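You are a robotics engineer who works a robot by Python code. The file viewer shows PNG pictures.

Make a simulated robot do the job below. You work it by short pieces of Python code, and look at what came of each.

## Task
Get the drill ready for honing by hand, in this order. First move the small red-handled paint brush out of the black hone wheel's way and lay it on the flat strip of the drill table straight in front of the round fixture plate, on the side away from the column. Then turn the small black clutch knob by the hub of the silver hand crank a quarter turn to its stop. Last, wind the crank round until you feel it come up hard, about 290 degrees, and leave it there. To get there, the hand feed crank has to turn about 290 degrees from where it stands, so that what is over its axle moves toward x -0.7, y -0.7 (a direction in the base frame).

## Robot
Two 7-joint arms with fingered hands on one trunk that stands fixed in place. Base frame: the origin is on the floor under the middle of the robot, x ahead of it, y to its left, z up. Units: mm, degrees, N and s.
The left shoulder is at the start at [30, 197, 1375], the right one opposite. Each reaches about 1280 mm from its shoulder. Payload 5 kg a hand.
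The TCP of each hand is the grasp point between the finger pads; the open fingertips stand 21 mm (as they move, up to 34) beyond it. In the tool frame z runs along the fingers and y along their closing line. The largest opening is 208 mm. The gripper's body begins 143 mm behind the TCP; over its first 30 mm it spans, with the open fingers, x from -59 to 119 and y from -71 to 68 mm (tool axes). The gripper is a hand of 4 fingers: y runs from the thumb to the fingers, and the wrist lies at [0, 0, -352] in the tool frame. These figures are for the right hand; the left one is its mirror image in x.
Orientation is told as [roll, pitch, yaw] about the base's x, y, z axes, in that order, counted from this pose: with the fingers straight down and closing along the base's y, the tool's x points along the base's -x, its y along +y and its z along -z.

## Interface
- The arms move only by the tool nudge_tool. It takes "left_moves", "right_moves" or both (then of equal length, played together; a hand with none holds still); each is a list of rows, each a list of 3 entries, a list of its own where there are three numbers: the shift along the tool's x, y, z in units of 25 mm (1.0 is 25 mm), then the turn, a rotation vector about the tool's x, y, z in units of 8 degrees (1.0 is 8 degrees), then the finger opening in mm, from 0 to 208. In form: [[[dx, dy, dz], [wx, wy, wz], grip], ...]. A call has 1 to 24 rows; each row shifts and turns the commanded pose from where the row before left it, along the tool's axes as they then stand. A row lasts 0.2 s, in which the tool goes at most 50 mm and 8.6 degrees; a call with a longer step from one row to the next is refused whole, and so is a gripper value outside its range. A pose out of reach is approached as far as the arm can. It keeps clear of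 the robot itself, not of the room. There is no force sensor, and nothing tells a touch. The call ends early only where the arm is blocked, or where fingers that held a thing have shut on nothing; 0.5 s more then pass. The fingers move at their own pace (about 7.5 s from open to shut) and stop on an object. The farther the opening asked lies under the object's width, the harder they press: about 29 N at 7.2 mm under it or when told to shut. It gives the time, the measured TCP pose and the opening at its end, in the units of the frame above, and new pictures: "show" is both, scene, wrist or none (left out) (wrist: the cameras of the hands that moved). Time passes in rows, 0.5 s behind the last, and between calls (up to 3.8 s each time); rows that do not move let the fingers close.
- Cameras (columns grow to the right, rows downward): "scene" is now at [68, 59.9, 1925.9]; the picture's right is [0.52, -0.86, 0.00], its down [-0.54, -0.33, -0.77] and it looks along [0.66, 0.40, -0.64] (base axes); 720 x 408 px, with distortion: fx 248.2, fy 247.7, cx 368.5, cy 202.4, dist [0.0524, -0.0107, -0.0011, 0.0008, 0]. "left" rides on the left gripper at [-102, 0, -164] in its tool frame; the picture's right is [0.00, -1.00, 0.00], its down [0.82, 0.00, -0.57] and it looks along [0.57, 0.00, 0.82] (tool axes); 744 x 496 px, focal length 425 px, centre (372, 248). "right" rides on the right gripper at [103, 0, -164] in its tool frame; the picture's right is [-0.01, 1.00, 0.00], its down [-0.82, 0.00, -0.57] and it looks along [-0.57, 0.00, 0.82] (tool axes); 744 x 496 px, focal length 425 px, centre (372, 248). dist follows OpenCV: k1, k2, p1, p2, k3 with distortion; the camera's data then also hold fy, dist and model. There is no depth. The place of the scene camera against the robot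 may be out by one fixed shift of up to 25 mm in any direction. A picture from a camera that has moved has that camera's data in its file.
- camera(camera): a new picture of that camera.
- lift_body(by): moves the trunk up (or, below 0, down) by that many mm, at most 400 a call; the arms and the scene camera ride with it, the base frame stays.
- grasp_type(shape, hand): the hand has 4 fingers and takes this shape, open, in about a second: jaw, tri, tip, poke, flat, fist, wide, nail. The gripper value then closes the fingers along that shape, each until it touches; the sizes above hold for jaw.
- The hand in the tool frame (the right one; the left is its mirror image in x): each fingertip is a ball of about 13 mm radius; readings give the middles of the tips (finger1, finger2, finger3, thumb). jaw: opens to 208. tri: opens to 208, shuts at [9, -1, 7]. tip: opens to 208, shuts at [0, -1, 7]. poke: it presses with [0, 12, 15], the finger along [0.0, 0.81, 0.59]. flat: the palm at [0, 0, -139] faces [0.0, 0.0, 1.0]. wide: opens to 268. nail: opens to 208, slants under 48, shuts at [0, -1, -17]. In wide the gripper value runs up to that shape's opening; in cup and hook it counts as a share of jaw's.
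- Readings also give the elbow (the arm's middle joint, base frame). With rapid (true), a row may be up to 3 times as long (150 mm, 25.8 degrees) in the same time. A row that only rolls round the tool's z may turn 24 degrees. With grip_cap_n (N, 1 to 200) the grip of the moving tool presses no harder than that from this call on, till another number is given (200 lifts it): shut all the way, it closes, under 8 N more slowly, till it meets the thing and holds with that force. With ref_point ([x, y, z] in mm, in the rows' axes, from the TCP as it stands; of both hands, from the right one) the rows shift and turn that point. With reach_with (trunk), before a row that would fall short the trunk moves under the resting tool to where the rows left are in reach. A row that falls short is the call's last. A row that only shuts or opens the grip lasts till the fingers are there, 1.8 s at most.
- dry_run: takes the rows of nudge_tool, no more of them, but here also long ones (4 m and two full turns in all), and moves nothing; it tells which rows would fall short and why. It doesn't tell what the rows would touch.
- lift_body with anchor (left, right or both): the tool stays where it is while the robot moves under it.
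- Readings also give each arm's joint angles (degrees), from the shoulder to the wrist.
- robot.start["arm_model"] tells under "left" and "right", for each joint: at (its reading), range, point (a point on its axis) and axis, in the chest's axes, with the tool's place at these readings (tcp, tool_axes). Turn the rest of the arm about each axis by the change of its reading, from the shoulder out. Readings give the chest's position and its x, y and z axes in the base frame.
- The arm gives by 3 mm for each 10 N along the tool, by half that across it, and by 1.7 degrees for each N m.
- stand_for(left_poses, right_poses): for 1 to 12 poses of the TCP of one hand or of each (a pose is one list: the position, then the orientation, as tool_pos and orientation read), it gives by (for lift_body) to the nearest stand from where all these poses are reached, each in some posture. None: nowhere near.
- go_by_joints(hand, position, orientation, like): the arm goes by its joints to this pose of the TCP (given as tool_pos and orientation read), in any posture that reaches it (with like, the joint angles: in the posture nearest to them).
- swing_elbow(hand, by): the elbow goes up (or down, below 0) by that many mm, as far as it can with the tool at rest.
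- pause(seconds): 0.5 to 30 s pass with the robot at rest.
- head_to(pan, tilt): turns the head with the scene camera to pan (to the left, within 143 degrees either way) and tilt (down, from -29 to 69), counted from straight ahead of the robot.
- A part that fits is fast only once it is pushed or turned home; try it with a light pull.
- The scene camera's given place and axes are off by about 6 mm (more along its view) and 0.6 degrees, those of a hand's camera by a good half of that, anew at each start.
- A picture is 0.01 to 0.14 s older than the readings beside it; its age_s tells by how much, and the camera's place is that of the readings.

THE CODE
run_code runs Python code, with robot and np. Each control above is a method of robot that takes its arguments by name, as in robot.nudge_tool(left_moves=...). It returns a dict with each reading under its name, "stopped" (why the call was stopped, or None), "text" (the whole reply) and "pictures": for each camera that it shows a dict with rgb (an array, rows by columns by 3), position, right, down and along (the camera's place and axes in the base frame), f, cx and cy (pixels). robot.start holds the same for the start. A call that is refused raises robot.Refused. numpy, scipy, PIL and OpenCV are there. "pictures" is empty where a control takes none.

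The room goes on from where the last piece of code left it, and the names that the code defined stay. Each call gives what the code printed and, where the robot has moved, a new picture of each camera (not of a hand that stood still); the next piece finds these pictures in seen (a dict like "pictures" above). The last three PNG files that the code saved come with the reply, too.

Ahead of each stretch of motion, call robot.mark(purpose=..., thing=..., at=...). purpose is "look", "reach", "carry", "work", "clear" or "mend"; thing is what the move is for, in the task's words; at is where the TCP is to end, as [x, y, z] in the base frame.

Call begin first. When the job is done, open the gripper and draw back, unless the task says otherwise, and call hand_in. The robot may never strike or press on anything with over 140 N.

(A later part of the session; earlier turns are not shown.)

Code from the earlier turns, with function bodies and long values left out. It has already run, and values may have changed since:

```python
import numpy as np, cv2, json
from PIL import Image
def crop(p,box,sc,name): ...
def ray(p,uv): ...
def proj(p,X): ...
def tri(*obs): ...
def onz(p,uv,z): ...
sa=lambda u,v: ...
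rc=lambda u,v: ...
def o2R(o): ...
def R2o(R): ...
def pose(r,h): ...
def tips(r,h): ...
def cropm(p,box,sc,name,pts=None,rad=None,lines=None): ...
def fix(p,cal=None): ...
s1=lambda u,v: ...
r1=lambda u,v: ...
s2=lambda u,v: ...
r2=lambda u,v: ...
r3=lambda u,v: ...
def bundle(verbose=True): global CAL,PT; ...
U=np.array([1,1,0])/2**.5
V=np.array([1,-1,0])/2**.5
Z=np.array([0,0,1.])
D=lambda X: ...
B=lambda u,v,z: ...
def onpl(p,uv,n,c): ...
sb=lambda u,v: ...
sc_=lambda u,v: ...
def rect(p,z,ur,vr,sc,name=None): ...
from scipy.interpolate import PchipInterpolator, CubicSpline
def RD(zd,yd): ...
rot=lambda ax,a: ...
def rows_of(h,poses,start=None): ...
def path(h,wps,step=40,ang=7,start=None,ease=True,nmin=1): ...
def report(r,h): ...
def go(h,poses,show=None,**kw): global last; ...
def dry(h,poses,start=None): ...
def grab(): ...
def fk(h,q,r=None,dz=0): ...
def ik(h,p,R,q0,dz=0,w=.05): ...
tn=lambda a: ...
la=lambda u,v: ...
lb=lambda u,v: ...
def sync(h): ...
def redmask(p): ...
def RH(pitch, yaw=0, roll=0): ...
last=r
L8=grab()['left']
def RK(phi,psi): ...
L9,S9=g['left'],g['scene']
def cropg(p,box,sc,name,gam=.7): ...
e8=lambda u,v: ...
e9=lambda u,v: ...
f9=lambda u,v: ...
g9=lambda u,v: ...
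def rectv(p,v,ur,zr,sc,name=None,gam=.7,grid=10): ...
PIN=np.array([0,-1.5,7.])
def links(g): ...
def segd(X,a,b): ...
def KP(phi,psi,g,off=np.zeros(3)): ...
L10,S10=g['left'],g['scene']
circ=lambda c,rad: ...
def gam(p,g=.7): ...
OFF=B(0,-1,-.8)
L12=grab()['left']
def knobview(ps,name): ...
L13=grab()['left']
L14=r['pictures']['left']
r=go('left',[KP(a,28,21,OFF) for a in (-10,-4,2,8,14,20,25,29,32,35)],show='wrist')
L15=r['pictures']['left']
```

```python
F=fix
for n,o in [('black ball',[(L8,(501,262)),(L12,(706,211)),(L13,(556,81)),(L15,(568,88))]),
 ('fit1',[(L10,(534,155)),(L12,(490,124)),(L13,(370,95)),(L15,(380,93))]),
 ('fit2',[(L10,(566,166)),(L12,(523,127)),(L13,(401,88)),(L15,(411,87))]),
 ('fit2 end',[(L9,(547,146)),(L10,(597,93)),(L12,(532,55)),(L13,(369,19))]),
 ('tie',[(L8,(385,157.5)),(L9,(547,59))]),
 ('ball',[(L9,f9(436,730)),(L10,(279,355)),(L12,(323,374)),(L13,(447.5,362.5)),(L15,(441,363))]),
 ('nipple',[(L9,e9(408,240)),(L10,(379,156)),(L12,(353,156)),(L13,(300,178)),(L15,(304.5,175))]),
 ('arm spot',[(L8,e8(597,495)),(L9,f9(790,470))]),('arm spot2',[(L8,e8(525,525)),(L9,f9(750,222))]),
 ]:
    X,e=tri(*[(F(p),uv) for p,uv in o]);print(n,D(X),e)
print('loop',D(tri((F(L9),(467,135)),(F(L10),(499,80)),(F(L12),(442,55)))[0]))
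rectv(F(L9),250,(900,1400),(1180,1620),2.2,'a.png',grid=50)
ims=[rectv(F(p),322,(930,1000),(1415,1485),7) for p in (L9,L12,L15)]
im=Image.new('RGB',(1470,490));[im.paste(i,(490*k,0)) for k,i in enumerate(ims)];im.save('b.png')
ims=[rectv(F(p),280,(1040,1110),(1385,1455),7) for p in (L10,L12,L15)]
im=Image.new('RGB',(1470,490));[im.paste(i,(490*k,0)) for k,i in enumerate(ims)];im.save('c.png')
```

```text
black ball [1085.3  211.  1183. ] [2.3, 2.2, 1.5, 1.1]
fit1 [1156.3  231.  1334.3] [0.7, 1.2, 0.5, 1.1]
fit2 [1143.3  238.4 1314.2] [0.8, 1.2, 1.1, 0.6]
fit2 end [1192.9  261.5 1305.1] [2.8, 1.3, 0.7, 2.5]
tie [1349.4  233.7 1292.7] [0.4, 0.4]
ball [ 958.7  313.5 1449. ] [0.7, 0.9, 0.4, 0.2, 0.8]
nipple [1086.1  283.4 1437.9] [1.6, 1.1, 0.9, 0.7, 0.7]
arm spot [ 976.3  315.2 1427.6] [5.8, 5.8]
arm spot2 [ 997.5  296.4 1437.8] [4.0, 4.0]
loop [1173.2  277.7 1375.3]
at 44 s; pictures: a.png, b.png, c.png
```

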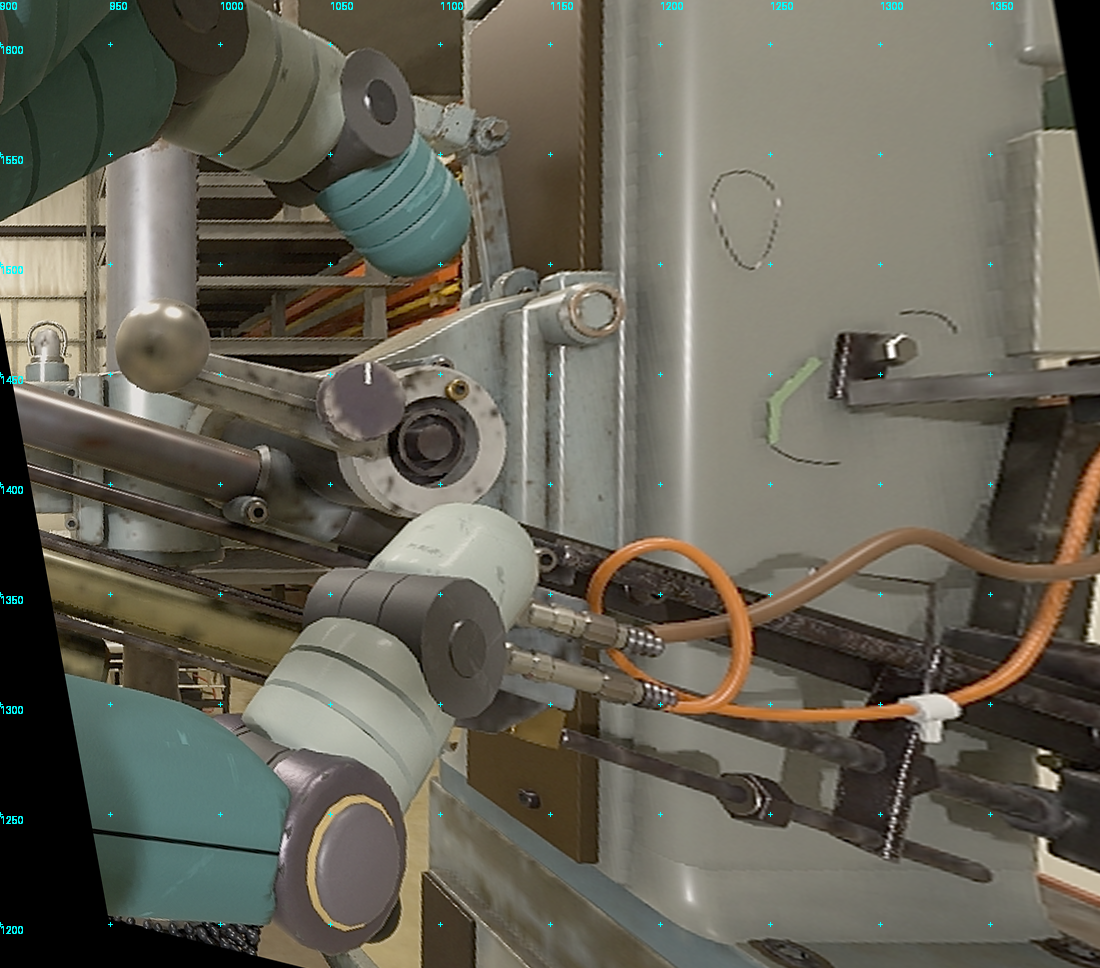

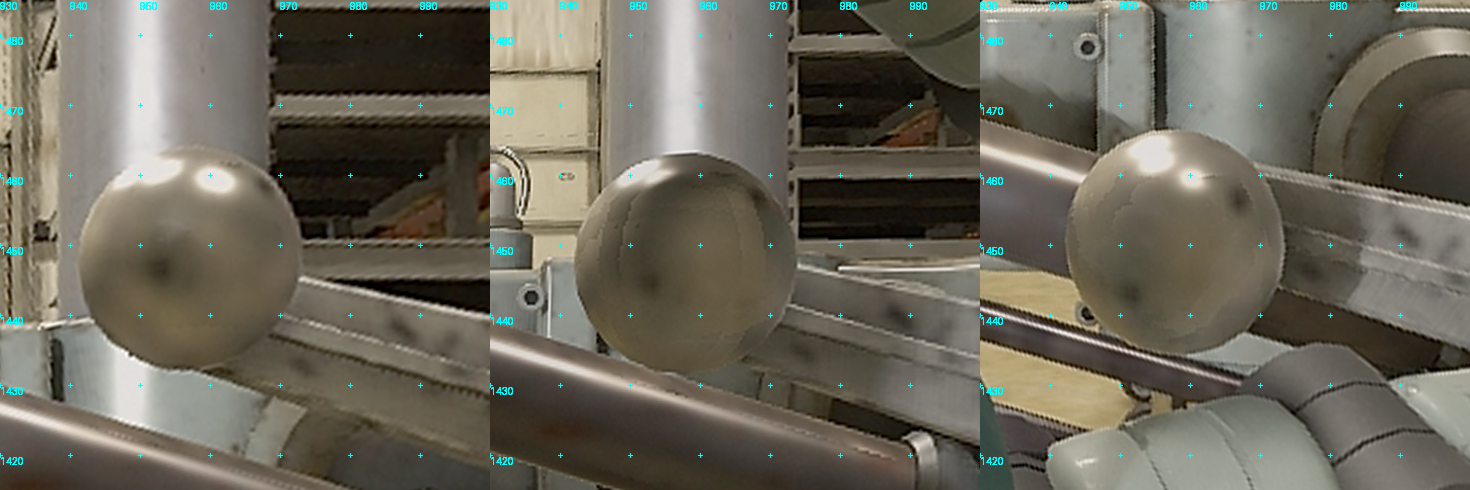

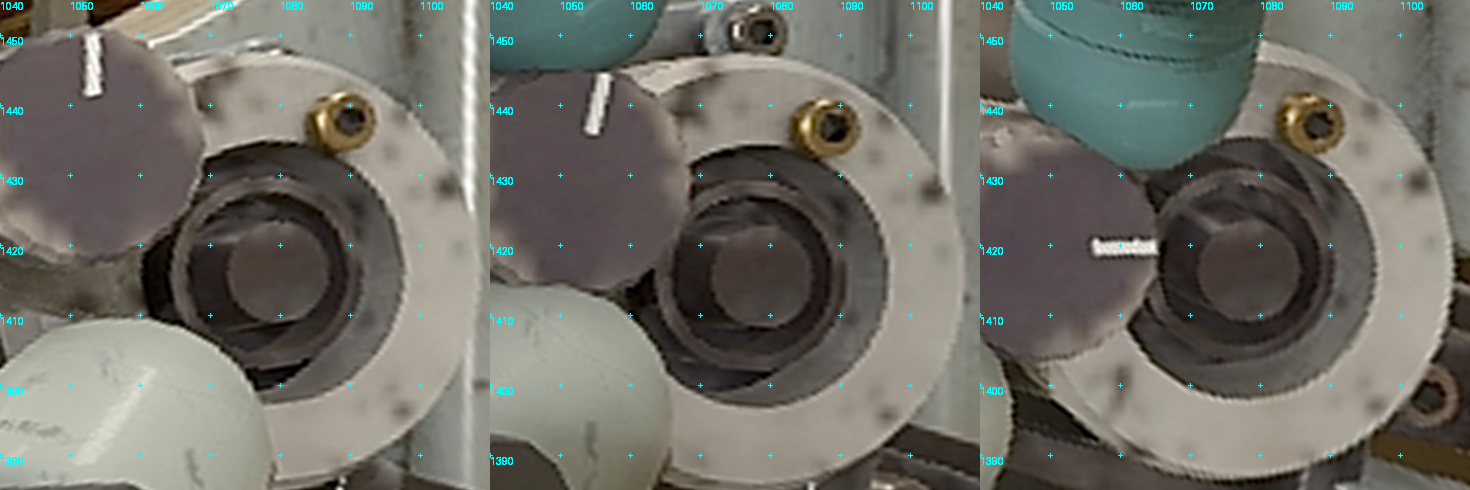

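```python
HUB=B(1077.3,313.5,1416.7);RAD=122.9;TH0=-15.2
er=lambda th:-np.cos(np.radians(th))*U-np.sin(np.radians(th))*Z
def CP(th,phi,psi,rho,g,dv=1.5,off=np.zeros(3)):
    R=RK(phi,psi)@rot([0,0,1],rho);return (HUB+RAD*er(th)+dv*V+off-R@PIN,R,g)
def disc(c,rad): return np.array([c]+circ(c,rad)+circ(c,rad/2))
def crankpts(th):
    h=HUB-313.5*V
    return {'knob':disc(h+46.5*er(th)+309*V,14),'hub':disc(h+284*V,31),'arm':np.array([h+a*er(th)+b*er(th+90)+292*V for a in np.linspace(20,128,20) for b in(-10,0,10)]),'stem':np.concatenate([disc(h+RAD*er(th)+v*V,8) for v in (292,298)])}
def clear(P,th,g=31):
    p,R,_=P;L=links(g)
    for ch in ([(125,5),(120,-34),(97,-83),(50,-145)],[(162,-18),(143,-52),(108,-93),(50,-145)]):
        c=[np.array([37,a,b]) for a,b in ch];L+=[(c[0],c[1],13.5),(c[1],c[2],15),(c[2],c[3],17)]
    o={k:round(float(min(segd((X-p)@R,a,b)-r_ for a,b,r_ in L)),0) for k,X in crankpts(th).items()}
    o['vmin']=round(float(min(min((p+R@a)@V,(p+R@b)@V)-r_ for a,b,r_ in L)));return o
for psi in (22,30):
  for rho in (-8,0,7,14):
    cs=[clear(CP(th,3,psi,rho,25),th) for th in range(-15,286,10)]
    print(psi,rho,'knob',[int(c['knob']) for c in cs][5:],'hub',min(c['hub'] for c in cs),'arm',min(c['arm'] for c in cs[:20]),min(c['arm'] for c in cs[20:]),'stem',min(c['stem'] for c in cs),cs[0]['vmin'])
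print(dry('left',[CP(th,3,22,14 if th<180 else -6,25) for th in range(-15,286,15)]))
```

```text
22 -8 knob [36, 31, 27, 23, 17, 10, 1, -5, -6, -5, -1, 6, 16, 28, 40, 32, 24, 17, 13, 11, 10, 12, 15, 18, 20, 22] hub -14.0 arm 5.0 12.0 stem 12.0 252
22 0 knob [35, 30, 26, 22, 17, 11, 5, 2, 2, 3, 7, 14, 23, 33, 37, 28, 19, 11, 6, 4, 4, 7, 12, 16, 20, 22] hub -12.0 arm 9.0 8.0 stem 12.0 268
22 7 knob [34, 29, 25, 22, 18, 14, 10, 8, 8, 10, 14, 20, 29, 38, 34, 24, 14, 5, 1, -1, 0, 3, 10, 16, 20, 22] hub -1.0 arm 12.0 5.0 stem 10.0 282
22 14 knob [33, 29, 26, 23, 20, 17, 15, 14, 15, 17, 21, 27, 34, 40, 30, 20, 9, -1, -5, -6, -5, 1, 9, 16, 20, 23] hub 13.0 arm 9.0 2.0 stem 8.0 294
30 -8 knob [36, 31, 27, 23, 18, 11, 4, -1, -2, -1, 4, 11, 21, 31, 42, 36, 29, 23, 18, 15, 14, 15, 17, 19, 20, 22] hub -13.0 arm 5.0 12.0 stem 12.0 256
30 0 knob [35, 30, 26, 22, 17, 12, 7, 5, 5, 7, 12, 19, 28, 38, 40, 32, 24, 17, 12, 9, 9, 10, 14, 17, 20, 22] hub -11.0 arm 9.0 9.0 stem 12.0 270
30 7 knob [33, 29, 25, 22, 18, 14, 12, 11, 11, 14, 19, 26, 34, 43, 36, 27, 19, 11, 6, 4, 4, 7, 12, 16, 20, 22] hub 0.0 arm 12.0 6.0 stem 10.0 284
30 14 knob [33, 28, 25, 22, 20, 17, 16, 16, 18, 21, 26, 32, 40, 41, 32, 23, 13, 5, 1, -1, 0, 4, 11, 17, 21, 24] hub 14.0 arm 10.0 3.0 stem 8.0 294
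every row is in reach
left fingertips at the last pose, as now bent (base frame): [[986.0, 507.0, 1678.0], [961.0, 519.0, 1561.0], [921.0, 540.0, 1658.0], [963.0, 513.0, 1510.0]]
at 44 s; pictures: scene
```

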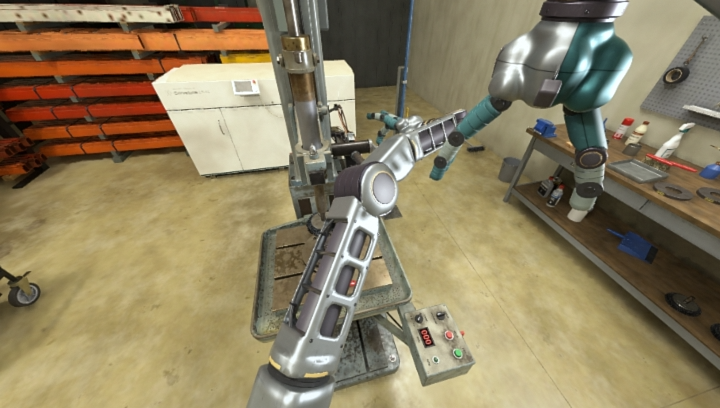

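```python
W=CP(TH0,3,22,13,52)
robot.mark(purpose='clear',thing='black clutch knob',at=KP(35,28,0,OFF)[0].tolist())
r=go('left',[KP(35,28,46,OFF)])
robot.mark(purpose='reach',thing='silver hand crank',at=W[0].tolist())
r=go('left',path('left',[W],step=12,ang=5),show='wrist');L16=r['pictures']['left'];r16_=r
cropm(gam(fix(L16)),(240,20,500,290),4.5,'a.png',tips(r,'left')[[1,3]],13,[circ(B(1032.5,309,1431.2),14),circ(HUB+RAD*er(TH0),16.5),circ(B(1077.3,280,1416.7),18.5)])
knobview([L10,L15,L16],'b.png')
```

```text
left t 45.5 stopped None D [1029.9  306.4 1435.6] err [ 1.6 -0.9  0.4] rot err [0.2 0.2 0.2] grip 46.8 
  q [0.6, 52.9, 13.6, 46.4, 89.2, -87.3, -104.1] elbow [ 505.4  110.9 1615.4] chest [5.8, 1.0, 1373.5] 
  tips [[-36.6, 161.0, -17.4], [-0.2, 36.0, 8.0], [37.2, 161.6, -17.6], [0.0, -37.5, 4.6]]
left t 47.4 stopped None D [ 953.   318.1 1449.8] err [ 0.5  0.2 -0.9] rot err [-0.3  0.2 -0.1] grip 52.7 
  q [-5.4, 44.2, 4.0, 85.3, 65.7, -90.0, -70.4] elbow [ 467.2   87.2 1682.9] chest [5.3, 0.7, 1373.5] 
  tips [[-36.5, 163.4, -20.0], [-0.5, 38.5, 8.0], [36.2, 163.5, -19.9], [-0.2, -40.7, 5.0]]
at 47 s; pictures: scene, left, a.png, b.png
```

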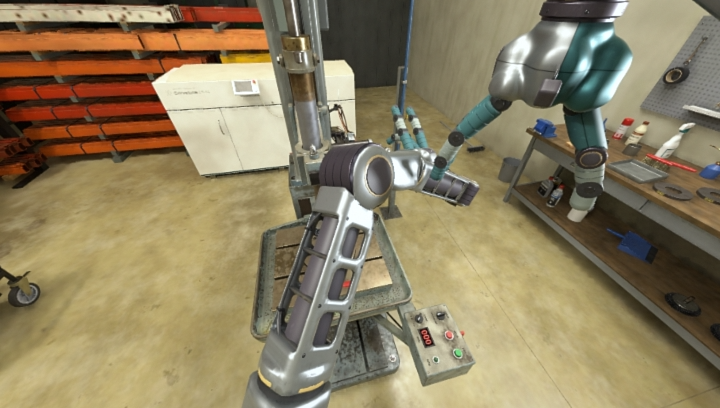

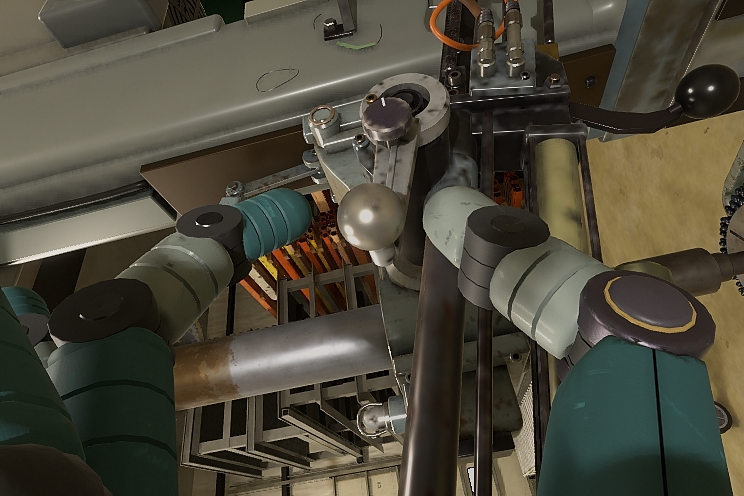

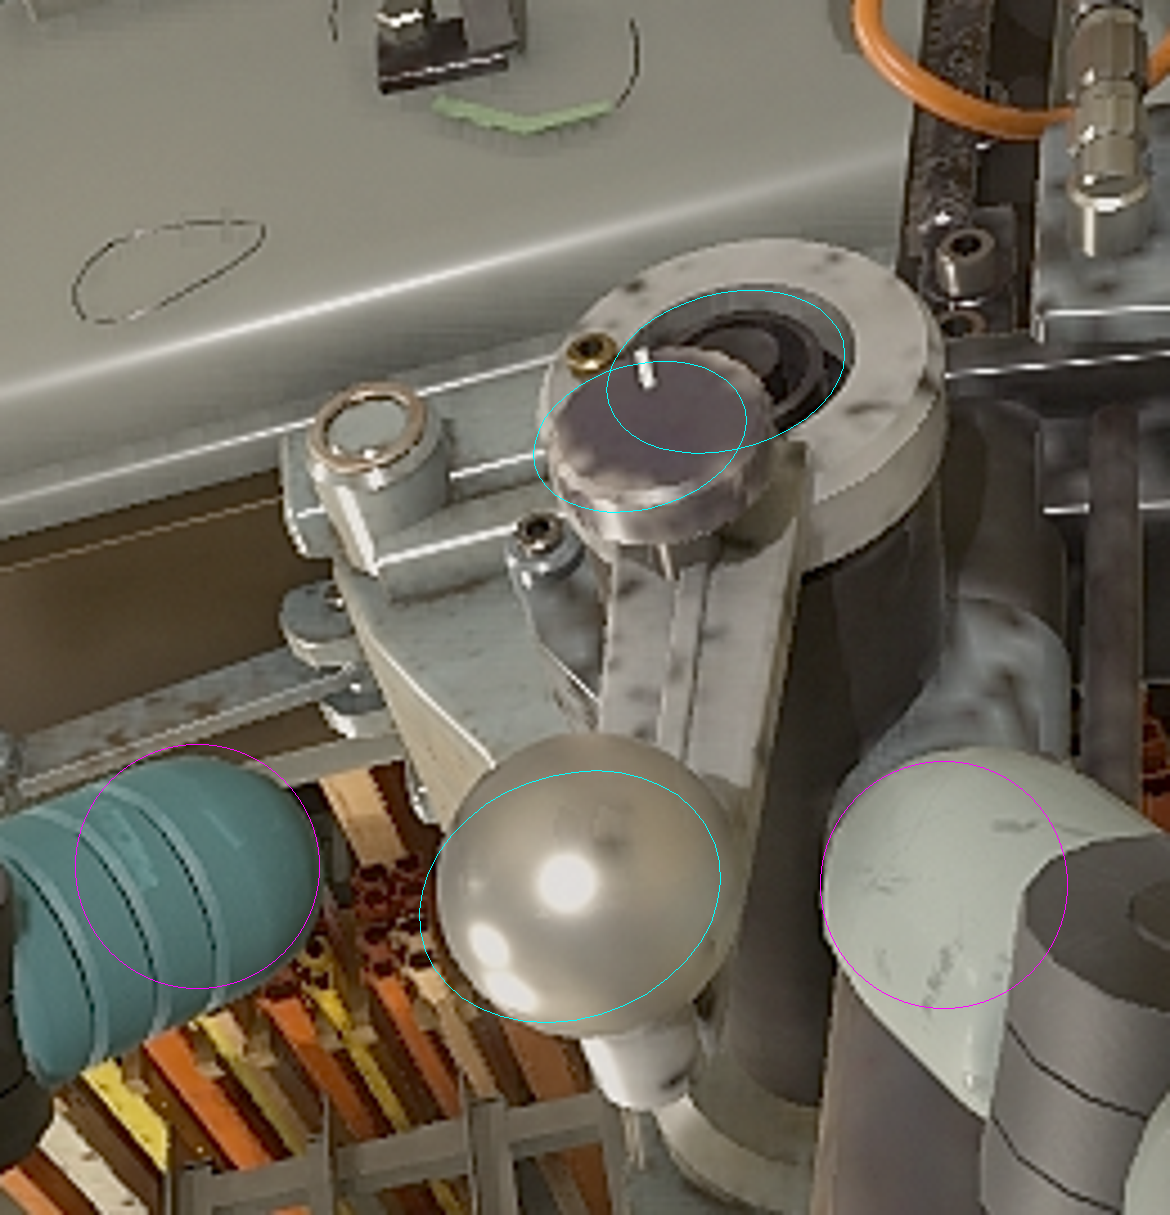

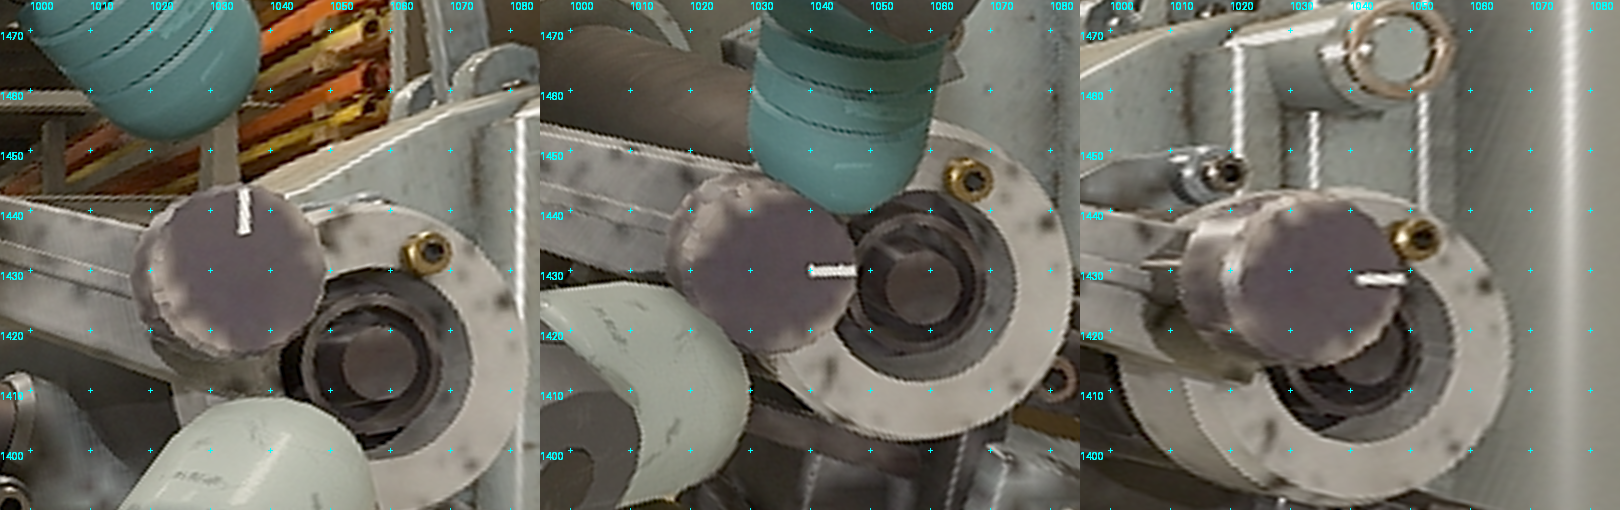

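```python
OF2=B(0,0,-1.5)
C=lambda th,g=25,rho=13,phi=3,psi=22:CP(th,phi,psi,rho,g,1.0,OF2)
r=go('left',[C(TH0,44),C(TH0),C(TH0)],grip_cap_n=25,show='wrist');L17=r['pictures']['left']
robot.mark(purpose='work',thing='silver hand crank',at=C(275,25,-5)[0].tolist())
r=go('left',[C(t) for t in (-12,-7,-1,6,13,20,25)],show='wrist');L18=r['pictures']['left']
def pair(ps,name,box=(270,90,470,290),sc=4):
    w,h=(box[2]-box[0])*sc,(box[3]-box[1])*sc;im=Image.new('RGB',(w*len(ps),h))
    for k,p in enumerate(ps): im.paste(Image.fromarray(gam(p)['rgb']).crop(box).resize((w,h),Image.BICUBIC),(k*w,0))
    im.save(name)
pair([L17,L18],'a.png')
```

```text
left t 49.3 stopped None D [ 953.1  316.9 1449.5] err [ 0.7 -0.6  0.3] rot err [-0.3  0.1 -0. ] grip 30.9 
  q [-5.4, 44.4, 4.0, 85.1, 65.9, -90.1, -70.5] elbow [ 468.4   85.  1679.6] chest [5.4, 0.6, 1373.5] 
  tips [[-37.4, 140.9, -2.2], [0.2, 24.7, 6.8], [36.9, 140.6, -2.2], [0.3, -29.3, 4.0]]
left t 51.2 stopped None D [ 955.3  324.7 1365.7] err [-4.3  7.3  0.6] rot err [-0.3  0.5 -0.1] grip 29.6 
  q [-4.0, 50.4, 2.5, 85.5, 64.4, -90.6, -63.5] elbow [ 484.9  115.6 1639. ] chest [5.4, 0.1, 1374.1] 
  tips [[-37.3, 124.2, 5.9], [0.1, 22.1, 5.7], [38.1, 125.0, 5.7], [-0.4, -26.2, 3.5]]
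at 51 s; pictures: scene, left, a.png
```

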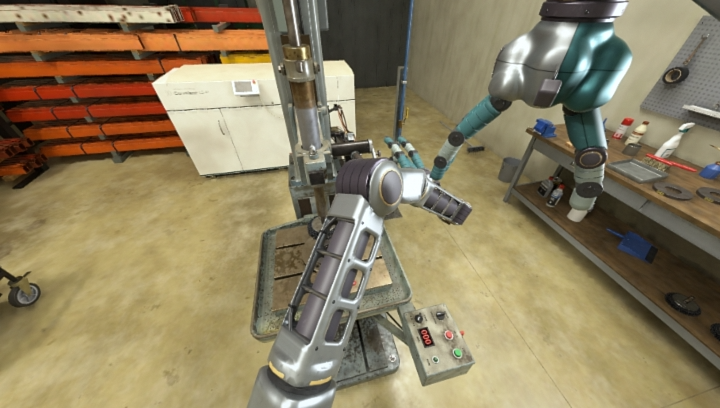

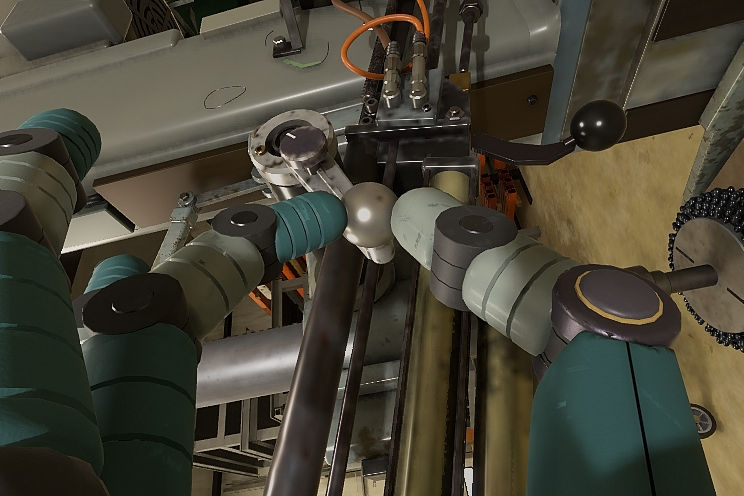

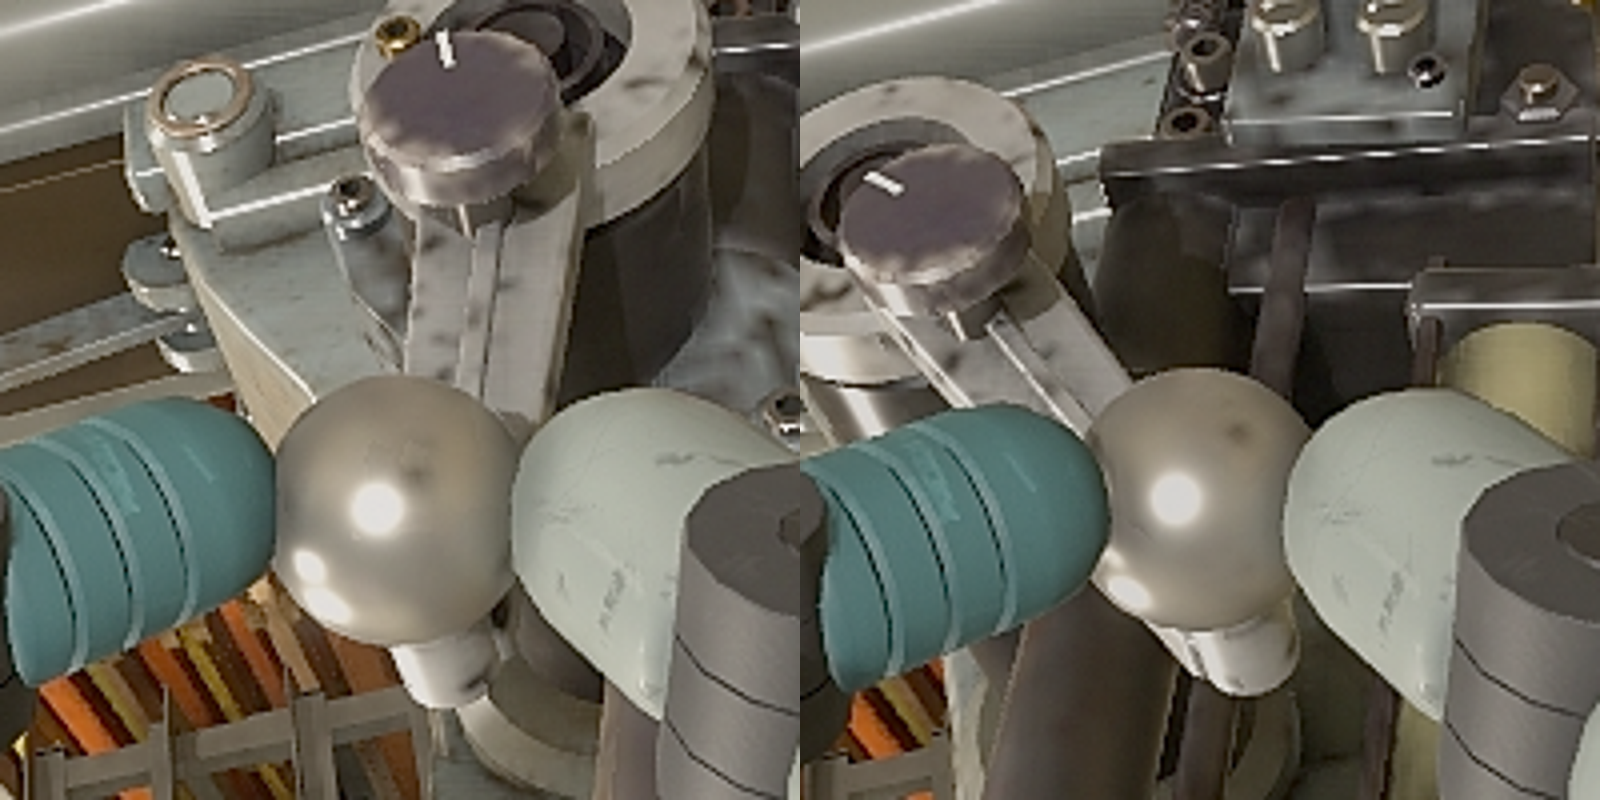

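```python
def ball3(p,uv,rpx,rad=16.5):
    o,d=ray(p,uv);return o+d*rad/np.sin(np.arctan(rpx/p['f']))
def onball(p,uv,c,rad=16.5):
    o,d=ray(p,uv);b=(c-o)@d;h=b*b-((c-o)@(c-o)-rad**2);return o+d*(b-np.sqrt(max(h,0)))-c
cc=lambda u,v:(270+u/4,90+v/4)
for p,c,rp,sp in [(L17,cc(404,509),134/4,cc(421,474)),(L18,cc(410,499),131.5/4,cc(440,432)),(L9,f9(436,730),298/9*.945,f9(440,800)),(L8,e8(293,648),21,e8(300,565))]:
    Lf=fix(p);X=ball3(Lf,c,rp);d=D(onball(Lf,sp,X));print(D(X),d,np.degrees(np.arctan2(-d[2],-d[0])))
pair([L16,L17,L18],'a.png',(320,165,420,275),6)
ims=[rectv(fix(p),280,(1020,1120),(1370,1460),7) for p in (L17,L18)]
im=Image.new('RGB',(1400,630));[im.paste(i,(700*k,0)) for k,i in enumerate(ims)];im.save('c.png')
print(fk('left',r16_['left_joint angles'],r16_)[0]-pose(r16_,'left')[0],fk('left',r['left_joint angles'],r)[0]-pose(r,'left')[0])
print(r['text'])
```

```text
[ 961.7  309.1 1446.4] [-6.9 14.4 -4.2] 31.362689040346314
[ 967.8  311.2 1363.1] [-3.1 14.9 -6.4] 64.22576009116294
[ 959.2  310.7 1450.3] [-6.7 14.5 -4.1] 31.36345275488414
[ 953.2  316.3 1447.9] [-6.5 14.5 -4.3] 33.50824294220053
[-3.2 -3.6  5.4] [-4.6 -0.5  5.9]
clock: 51.2
left_tool_pos: [905.1, 445.9, 1365.7]
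left_orientation: [87.5, 13.7, -23.7]
left_grip_width: 29.6
left_shape: tip
left_fingertips: [[-37.3, 124.2, 5.9], [0.1, 22.1, 5.7], [38.1, 125.0, 5.7], [-0.4, -26.2, 3.5]]
left_joint angles: [-4.0, 50.4, 2.5, 85.5, 64.4, -90.6, -63.5]
left_elbow: [424.6, 261.1, 1639.0]
right_tool_pos: [551.2, 37.9, 1665.0]
right_orientation: [0.0, 0.2, 0.0]
right_grip_width: 207.8
right_shape: jaw
right_fingertips: [[37.3, 115.9, 9.0], [-0.5, 115.5, 8.6], [-36.8, 116.4, 9.3], [-0.1, -119.1, 5.8]]
right_joint angles: [-33.0, 26.7, 14.0, 54.2, -21.9, 113.3, -49.9]
right_elbow: [237.5, -200.3, 1809.5]
left joints allow a turn about the tool's z of: [110.0, -260.0]
trunk travel left (down, up): [-228.0, 262.0]
chest position: [5.4, 0.1, 1374.1]
chest axes: [[1.0, -0.0002, -0.0039], [0.0002, 1.0, 0.0003], [0.0039, -0.0003, 1.0]]
head pan, tilt: [31.2, 39.4]
at 51 s; pictures: a.png, c.png
```

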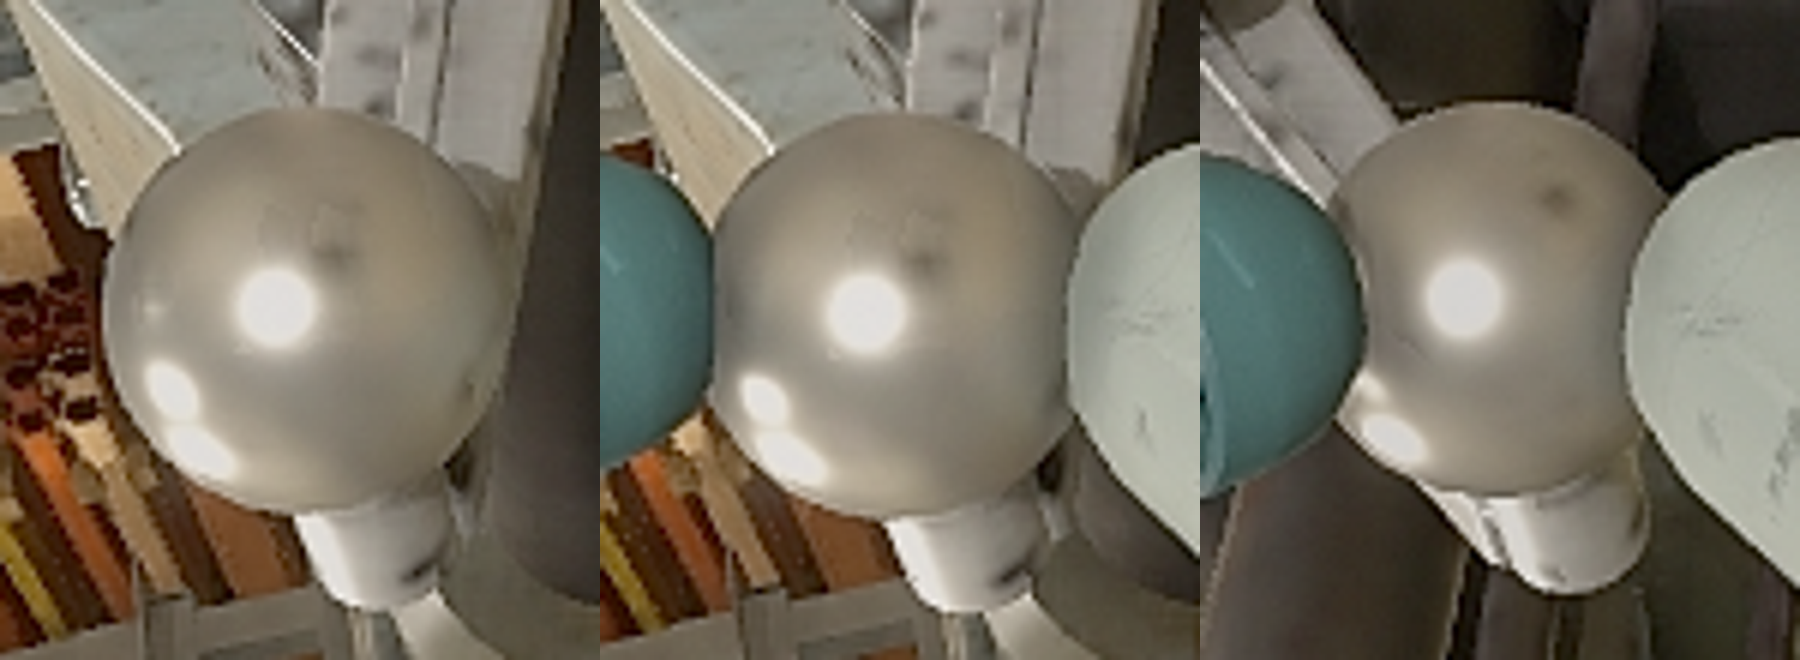

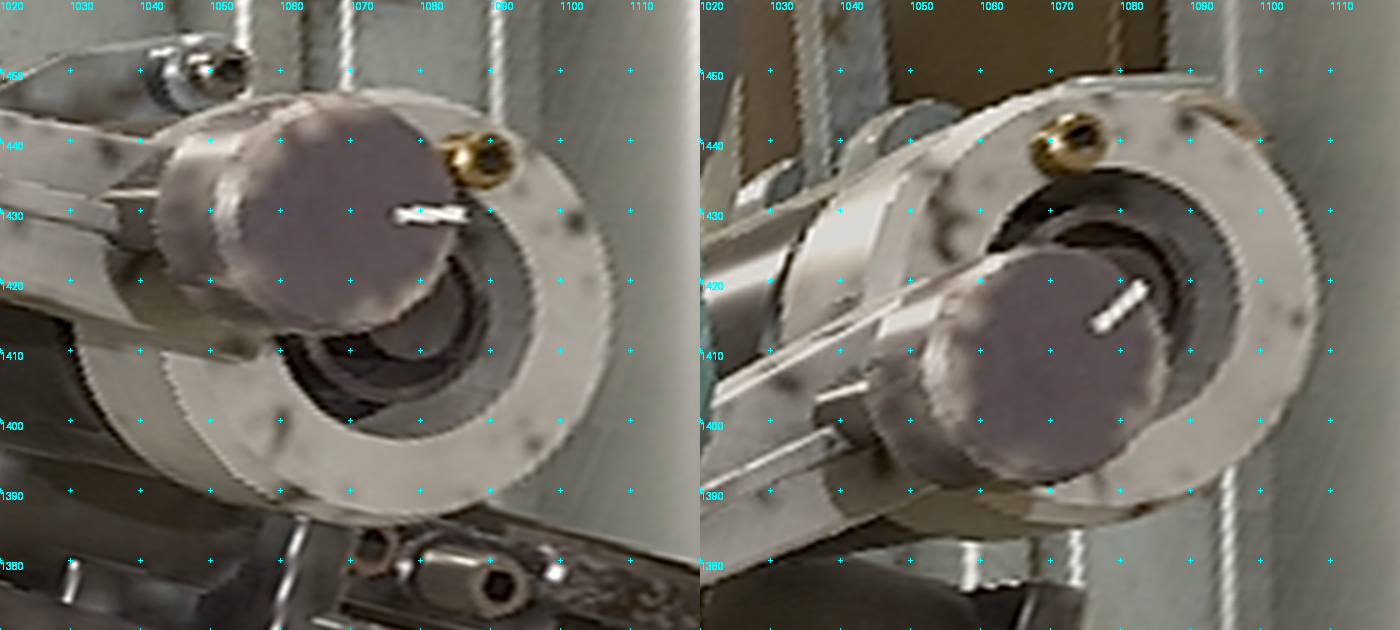

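```python
HUB=B(1077.5,311.5,1416.7);RAD=121.7;LC=28.5
def crankpts(th):
    h=HUB-311.5*V
    return {'knob':disc(h+46.5*er(th)+309*V,14),'hub':disc(h+284*V,31),'arm':np.array([h+a*er(th)+b*er(th+90)+290*V for a in np.linspace(20,128,20) for b in(-10,0,10)]),'stem':np.concatenate([disc(h+RAD*er(th)+v*V,8) for v in (290,296)])}
tg=lambda n:er(n+90)
def tipsof(g): return np.array([0,g/2+12.5,7.5]),np.array([0,-g/2-15,4.5])
def notch(th,R,g,w=0):
    f,t=tipsof(g);a=R@(f-t);Dd=np.linalg.norm(a);a/=Dd;d=np.sqrt(LC**2-Dd**2/4)
    e=np.cross(a,V);e/=np.linalg.norm(e);e*=np.sign(e@U);o=np.cross(e,a);o*=np.sign(o@V)
    m=HUB+RAD*er(th)-e*np.sqrt(d*d-w*w)+o*w
    return m-R@(f+t)/2
I=lambda th,x,y:float(PchipInterpolator(x,y)(np.clip(th,x[0],x[-1])))
def plan(th):
    phi=I(th,[25,170,215,270],[3,3,-8,-30]);psi=I(th,[25,100,135,180,215,270],[22,26,25,22,24,30]);rho=I(th,[25,100,155,215,245],[13,16,16,-6,-12])
    R=RK(phi,psi)@rot([0,0,1],rho)
    g=I(th,[25,60,125,165,200],[27,14,14,42,50])
    if th<=125: return (notch(th,R,g,I(th,[25,80,120],[0,0,4])),R,g)
    p0,R0_,g0=plan(125);rel=p0+R0_@tipsof(g0)[1]-(HUB+RAD*er(125));w0=rel@V
    n0=np.degrees(np.arctan2(-rel@U,rel@Z))
    n=I(th,[125,150,215,270],[n0,n0+4,195,228]);w=I(th,[125,150,270],[w0,1,1])
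    T=HUB+RAD*er(th)-np.sqrt(LC**2-w*w)*tg(n)+w*V
    return (T-R@tipsof(g)[1],R,g)
q=np.array(last['left_joint angles'])
for th in range(25,290,10):
    P=plan(th);X=P[1].T@(HUB+RAD*er(th)-P[0]);q,e=ik('left',P[0],P[1],q)
    print(th,D(P[0]),round(P[2]),X,[round(float(segd(X,a,b)),1) for a,b,r_ in links(P[2])][:5:3],clear(P,th,P[2]),q[[3,4,5,6]].round())
print(dry('left',[plan(t) for t in range(25,290,12)]))
```

```text
25 [ 953.8  314.  1368.3] 27 [-3.2 -1.7 13.5] [28.9, 28.1] {'knob': 44.0, 'hub': 77.0, 'arm': 8.0, 'stem': 7.0, 'vmin': 291} [ 86.  65. -90. -64.]
35 [ 958.6  314.1 1351.3] 22 [-5.8 -2.  18.9] [28.8, 27.8] {'knob': 45.0, 'hub': 78.0, 'arm': 11.0, 'stem': 7.0, 'vmin': 291} [ 85.  65. -90. -64.]
45 [ 969.   314.2 1335.9] 17 [-7.5 -2.3 21.9] [28.7, 27.6] {'knob': 44.0, 'hub': 70.0, 'arm': 12.0, 'stem': 7.0, 'vmin': 291} [ 82.  65. -90. -64.]
55 [ 983.7  314.3 1322.8] 14 [-8.5 -2.5 23.2] [28.6, 27.5] {'knob': 40.0, 'hub': 52.0, 'arm': 10.0, 'stem': 7.0, 'vmin': 292} [ 79.  65. -89. -65.]
65 [1001.9  314.3 1312.4] 14 [-8.8 -2.5 23.3] [28.6, 27.5] {'knob': 36.0, 'hub': 33.0, 'arm': 9.0, 'stem': 7.0, 'vmin': 292} [ 75.  65. -88. -67.]
75 [1021.9  314.4 1305.2] 14 [-8.9 -2.5 23.3] [28.6, 27.5] {'knob': 30.0, 'hub': 18.0, 'arm': 8.0, 'stem': 7.0, 'vmin': 291} [ 71.  65. -87. -69.]
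85 [1042.8  314.5 1301.6] 14 [-8.9 -2.5 23.3] [28.6, 27.5] {'knob': 23.0, 'hub': 14.0, 'arm': 8.0, 'stem': 7.0, 'vmin': 291} [ 67.  64. -85. -71.]
95 [1064.   315.2 1301.5] 14 [-8.4 -2.5 23.5] [28.6, 27.5] {'knob': 17.0, 'hub': 14.0, 'arm': 8.0, 'stem': 7.0, 'vmin': 292} [ 63.  64. -83. -73.]
105 [1084.9  316.3 1304.9] 14 [-7.3 -2.6 24. ] [28.6, 27.5] {'knob': 13.0, 'hub': 16.0, 'arm': 9.0, 'stem': 8.0, 'vmin': 293} [ 58.  64. -81. -75.]
115 [1104.9  317.6 1311.8] 14 [-6.  -2.6 24.5] [28.6, 27.5] {'knob': 12.0, 'hub': 20.0, 'arm': 11.0, 'stem': 9.0, 'vmin': 295} [ 54.  64. -79. -78.]
125 [1123.4  318.3 1322.2] 14 [-5.1 -2.6 24.7] [28.6, 27.5] {'knob': 12.0, 'hub': 31.0, 'arm': 12.0, 'stem': 9.0, 'vmin': 295} [ 50.  64. -77. -81.]
135 [1140.1  319.6 1337.3] 18 [-4.1 -4.4 24.9] [31.6, 27.4] {'knob': 15.0, 'hub': 40.0, 'arm': 12.0, 'stem': 10.0, 'vmin': 296} [ 46.  64. -75. -84.]
145 [1155.   321.3 1356.8] 26 [-2.8 -8.3 24.7] [38.4, 27.5] {'knob': 23.0, 'hub': 49.0, 'arm': 12.0, 'stem': 10.0, 'vmin': 297} [ 42.  65. -73. -87.]
155 [1167.2  322.6 1378.5] 36 [ -1.7 -12.1  24. ] [45.9, 27.5] {'knob': 34.0, 'hub': 55.0, 'arm': 12.0, 'stem': 10.0, 'vmin': 297} [ 39.  65. -71. -89.]
165 [1177.   322.7 1399. ] 42 [ -0.3 -13.2  21.6] [49.1, 27.6] {'knob': 27.0, 'hub': 53.0, 'arm': 12.0, 'stem': 10.0, 'vmin': 297} [ 37.  65. -69. -90.]
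175 [1184.1  321.1 1418.8] 45 [  0.7 -12.4  17.7] [49.0, 27.8] {'knob': 22.0, 'hub': 45.0, 'arm': 12.0, 'stem': 10.0, 'vmin': 295} [ 36.  65. -68. -89.]
185 [1187.7  318.5 1439.2] 48 [  0.9 -11.9  13.1] [49.2, 28.1] {'knob': 19.0, 'hub': 41.0, 'arm': 12.0, 'stem': 11.0, 'vmin': 283} [ 35.  64. -68. -84.]
195 [1187.2  315.5 1459.6] 50 [  0.4 -11.6   8.4] [49.5, 28.3] {'knob': 17.0, 'hub': 41.0, 'arm': 13.0, 'stem': 11.0, 'vmin': 270} [ 35.  62. -69. -78.]
205 [1182.4  312.6 1479.2] 50 [ -0.2 -11.5   4.5] [49.6, 28.5] {'knob': 15.0, 'hub': 43.0, 'arm': 13.0, 'stem': 11.0, 'vmin': 258} [ 35.  60. -70. -71.]
215 [1173.3  310.5 1497.6] 50 [ -0.6 -11.6   1.7] [50.0, 28.7] {'knob': 14.0, 'hub': 44.0, 'arm': 13.0, 'stem': 11.0, 'vmin': 249} [ 37.  58. -72. -64.]
225 [1160.3  309.1 1514. ] 50 [ -0.9 -11.9  -0.1] [50.5, 28.8] {'knob': 12.0, 'hub': 45.0, 'arm': 13.0, 'stem': 11.0, 'vmin': 244} [ 39.  56. -75. -59.]
235 [1144.2  308.  1527.7] 50 [ -1.1 -12.1  -1.4] [51.0, 28.8] {'knob': 12.0, 'hub': 46.0, 'arm': 12.0, 'stem': 11.0, 'vmin': 239} [ 41.  54. -78. -53.]
245 [1125.5  307.1 1538.3] 50 [ -1.2 -12.4  -2.3] [51.4, 28.9] {'knob': 12.0, 'hub': 47.0, 'arm': 12.0, 'stem': 11.0, 'vmin': 236} [ 43.  52. -82. -48.]
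255 [1105.1  307.3 1545.7] 50 [ -0.7 -12.5  -2.8] [51.6, 28.9] {'knob': 12.0, 'hub': 48.0, 'arm': 11.0, 'stem': 11.0, 'vmin': 237} [ 45.  51. -86. -44.]
265 [1083.3  307.5 1549.1] 50 [ -0.5 -12.5  -2.8] [51.6, 28.9] {'knob': 12.0, 'hub': 49.0, 'arm': 10.0, 'stem': 11.0, 'vmin': 237} [ 45.  49. -90. -41.]
275 [1061.5  307.5 1548.7] 50 [ -0.5 -12.4  -2.6] [51.5, 28.9] {'knob': 12.0, 'hub': 50.0, 'arm': 9.0, 'stem': 11.0, 'vmin': 238} [ 49.  49. -94. -38.]
285 [1040.6  307.5 1545.1] 50 [ -0.5 -12.4  -2.6] [51.5, 28.9] {'knob': 13.0, 'hub': 51.0, 'arm': 8.0, 'stem': 11.0, 'vmin': 238} [ 54.  49. -97. -36.]
every row is in reach
left fingertips at the last pose, as now bent (base frame): [[913.0, 470.0, 1660.0], [937.0, 513.0, 1562.0], [852.0, 497.0, 1629.0], [963.0, 524.0, 1523.0]]
at 51 s; pictures: scene
```

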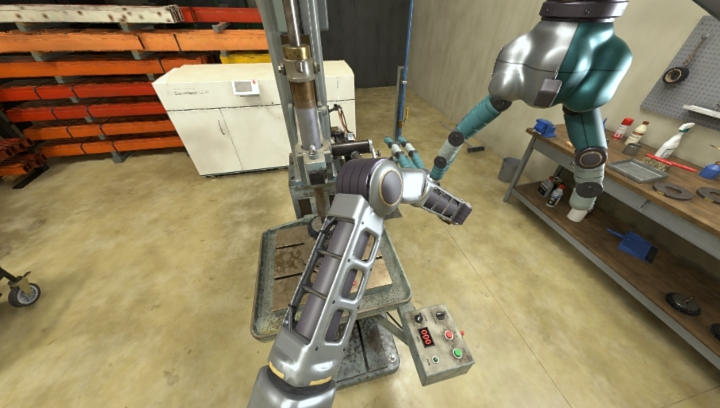

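```python
robot.mark(purpose='work',thing='silver hand crank',at=plan(275)[0].tolist())
r=go('left',[plan(t) for t in (26,29,34,40,47,54,61,68,75,80)],show='wrist');L19=r['pictures']['left']
def hubview(p,name):
    ims=[rectv(fix(p),280,(1027,1127),(1367,1467),7),rectv(fix(p),310,(927,1227),(1267,1567),7/3,grid=50)]
    im=Image.new('RGB',(1400,700));[im.paste(i,(700*k,0)) for k,i in enumerate(ims)];im.save(name)
hubview(L19,'a.png')
```

```text
left t 53.7 stopped None D [1033.6  314.  1300.3] err [ 1.4 -0.5 -2.7] rot err [-0.1  0.1  0.3] grip 23.4 
  q [0.2, 60.7, 0.9, 69.6, 64.4, -86.8, -69.7] elbow [ 520.3  141.4 1560. ] chest [6.0, 1.7, 1373.2] 
  tips [[-36.6, 147.1, -5.8], [-0.3, 15.2, 3.9], [36.0, 147.1, -5.6], [-0.1, -22.9, 3.2]]
at 54 s; pictures: scene, left, a.png
```

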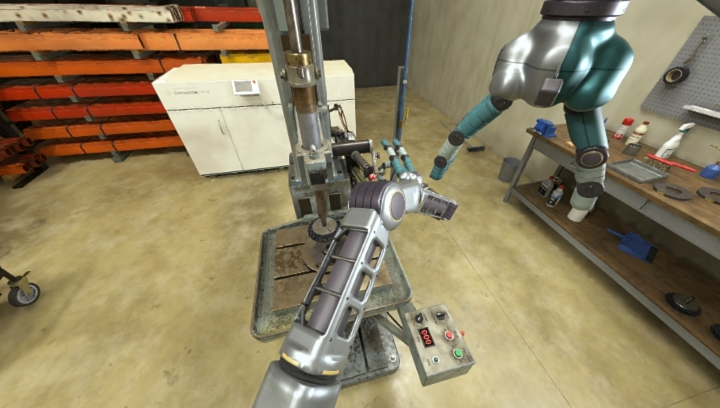

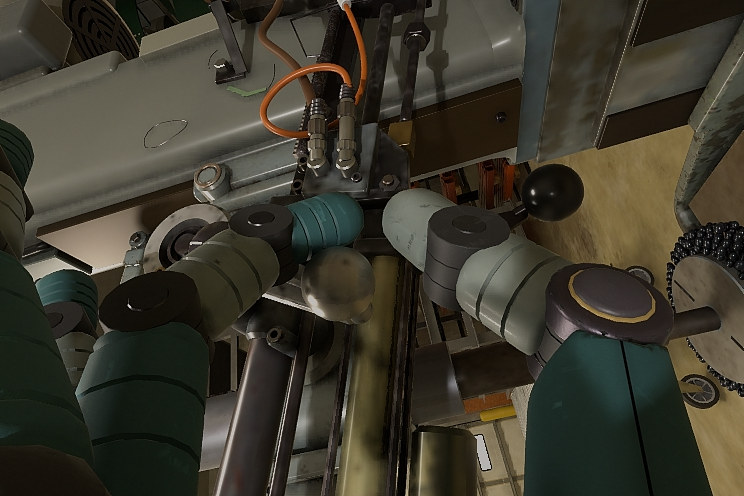

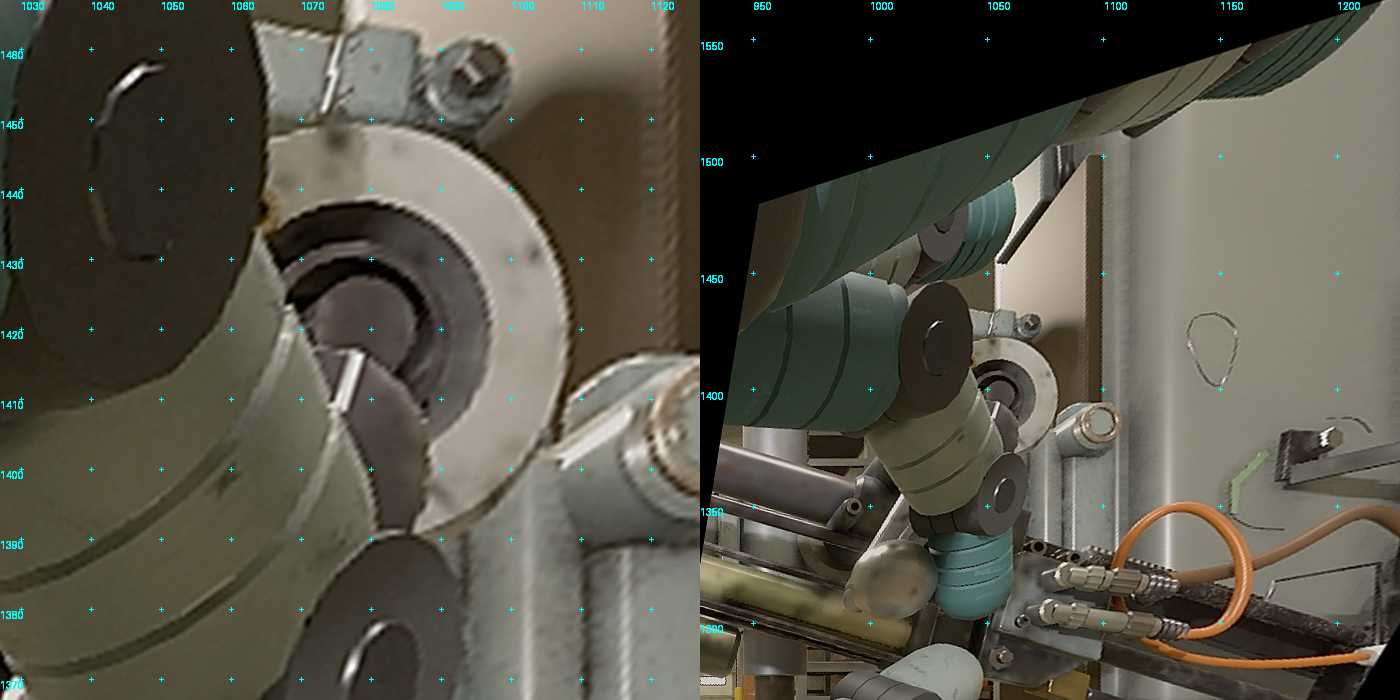

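```python
cropm(gam(fix(L19)),(220,170,460,350),5,'a.png',tips(r,'left')[[1,3]],13,[circ(HUB,RAD)])
Lf=fix(L19);p,R=pose(r,'left')
def theta(X):
    d=D(X-HUB);return np.degrees(np.arctan2(-d[2],-d[0]))%360,np.hypot(d[0],d[2])
for X in (ball3(Lf,(338,284),37),onpl(Lf,(338,284),V,311.5)): print(D(X),theta(X),R.T@(X-p))
print(r['text'])
```

```text
[1008.2  311.4 1317.4] (np.float64(55.063489031207915), np.float64(121.09831051624771)) [ 17.6  11.5 -22.6]
[1008.1  311.5 1317.4] (np.float64(55.05119372260402), np.float64(121.14828890200968)) [ 17.5  11.5 -22.7]
clock: 53.7
left_tool_pos: [952.9, 508.9, 1300.3]
left_orientation: [87.2, 16.9, -19.8]
left_grip_width: 23.4
left_shape: tip
left_fingertips: [[-36.6, 147.1, -5.8], [-0.3, 15.2, 3.9], [36.0, 147.1, -5.6], [-0.1, -22.9, 3.2]]
left_joint angles: [0.2, 60.7, 0.9, 69.6, 64.4, -86.8, -69.7]
left_elbow: [467.9, 267.9, 1560.0]
right_tool_pos: [551.9, 40.4, 1665.2]
right_orientation: [-0.1, 0.2, 0.0]
right_grip_width: 207.8
right_shape: jaw
right_fingertips: [[37.3, 115.9, 9.0], [-0.5, 115.5, 8.6], [-36.8, 116.4, 9.3], [-0.1, -119.1, 5.8]]
right_joint angles: [-33.1, 26.6, 14.1, 54.2, -21.9, 113.4, -49.9]
right_elbow: [233.4, -201.2, 1810.5]
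left joints allow a turn about the tool's z of: [100.0, -300.0]
trunk travel left (down, up): [-228.0, 262.0]
chest position: [6.0, 1.7, 1373.2]
chest axes: [[1.0, 0.0, -0.0043], [0.0, 1.0, -0.0009], [0.0043, 0.0009, 1.0]]
head pan, tilt: [31.2, 39.4]
at 54 s; pictures: a.png
```

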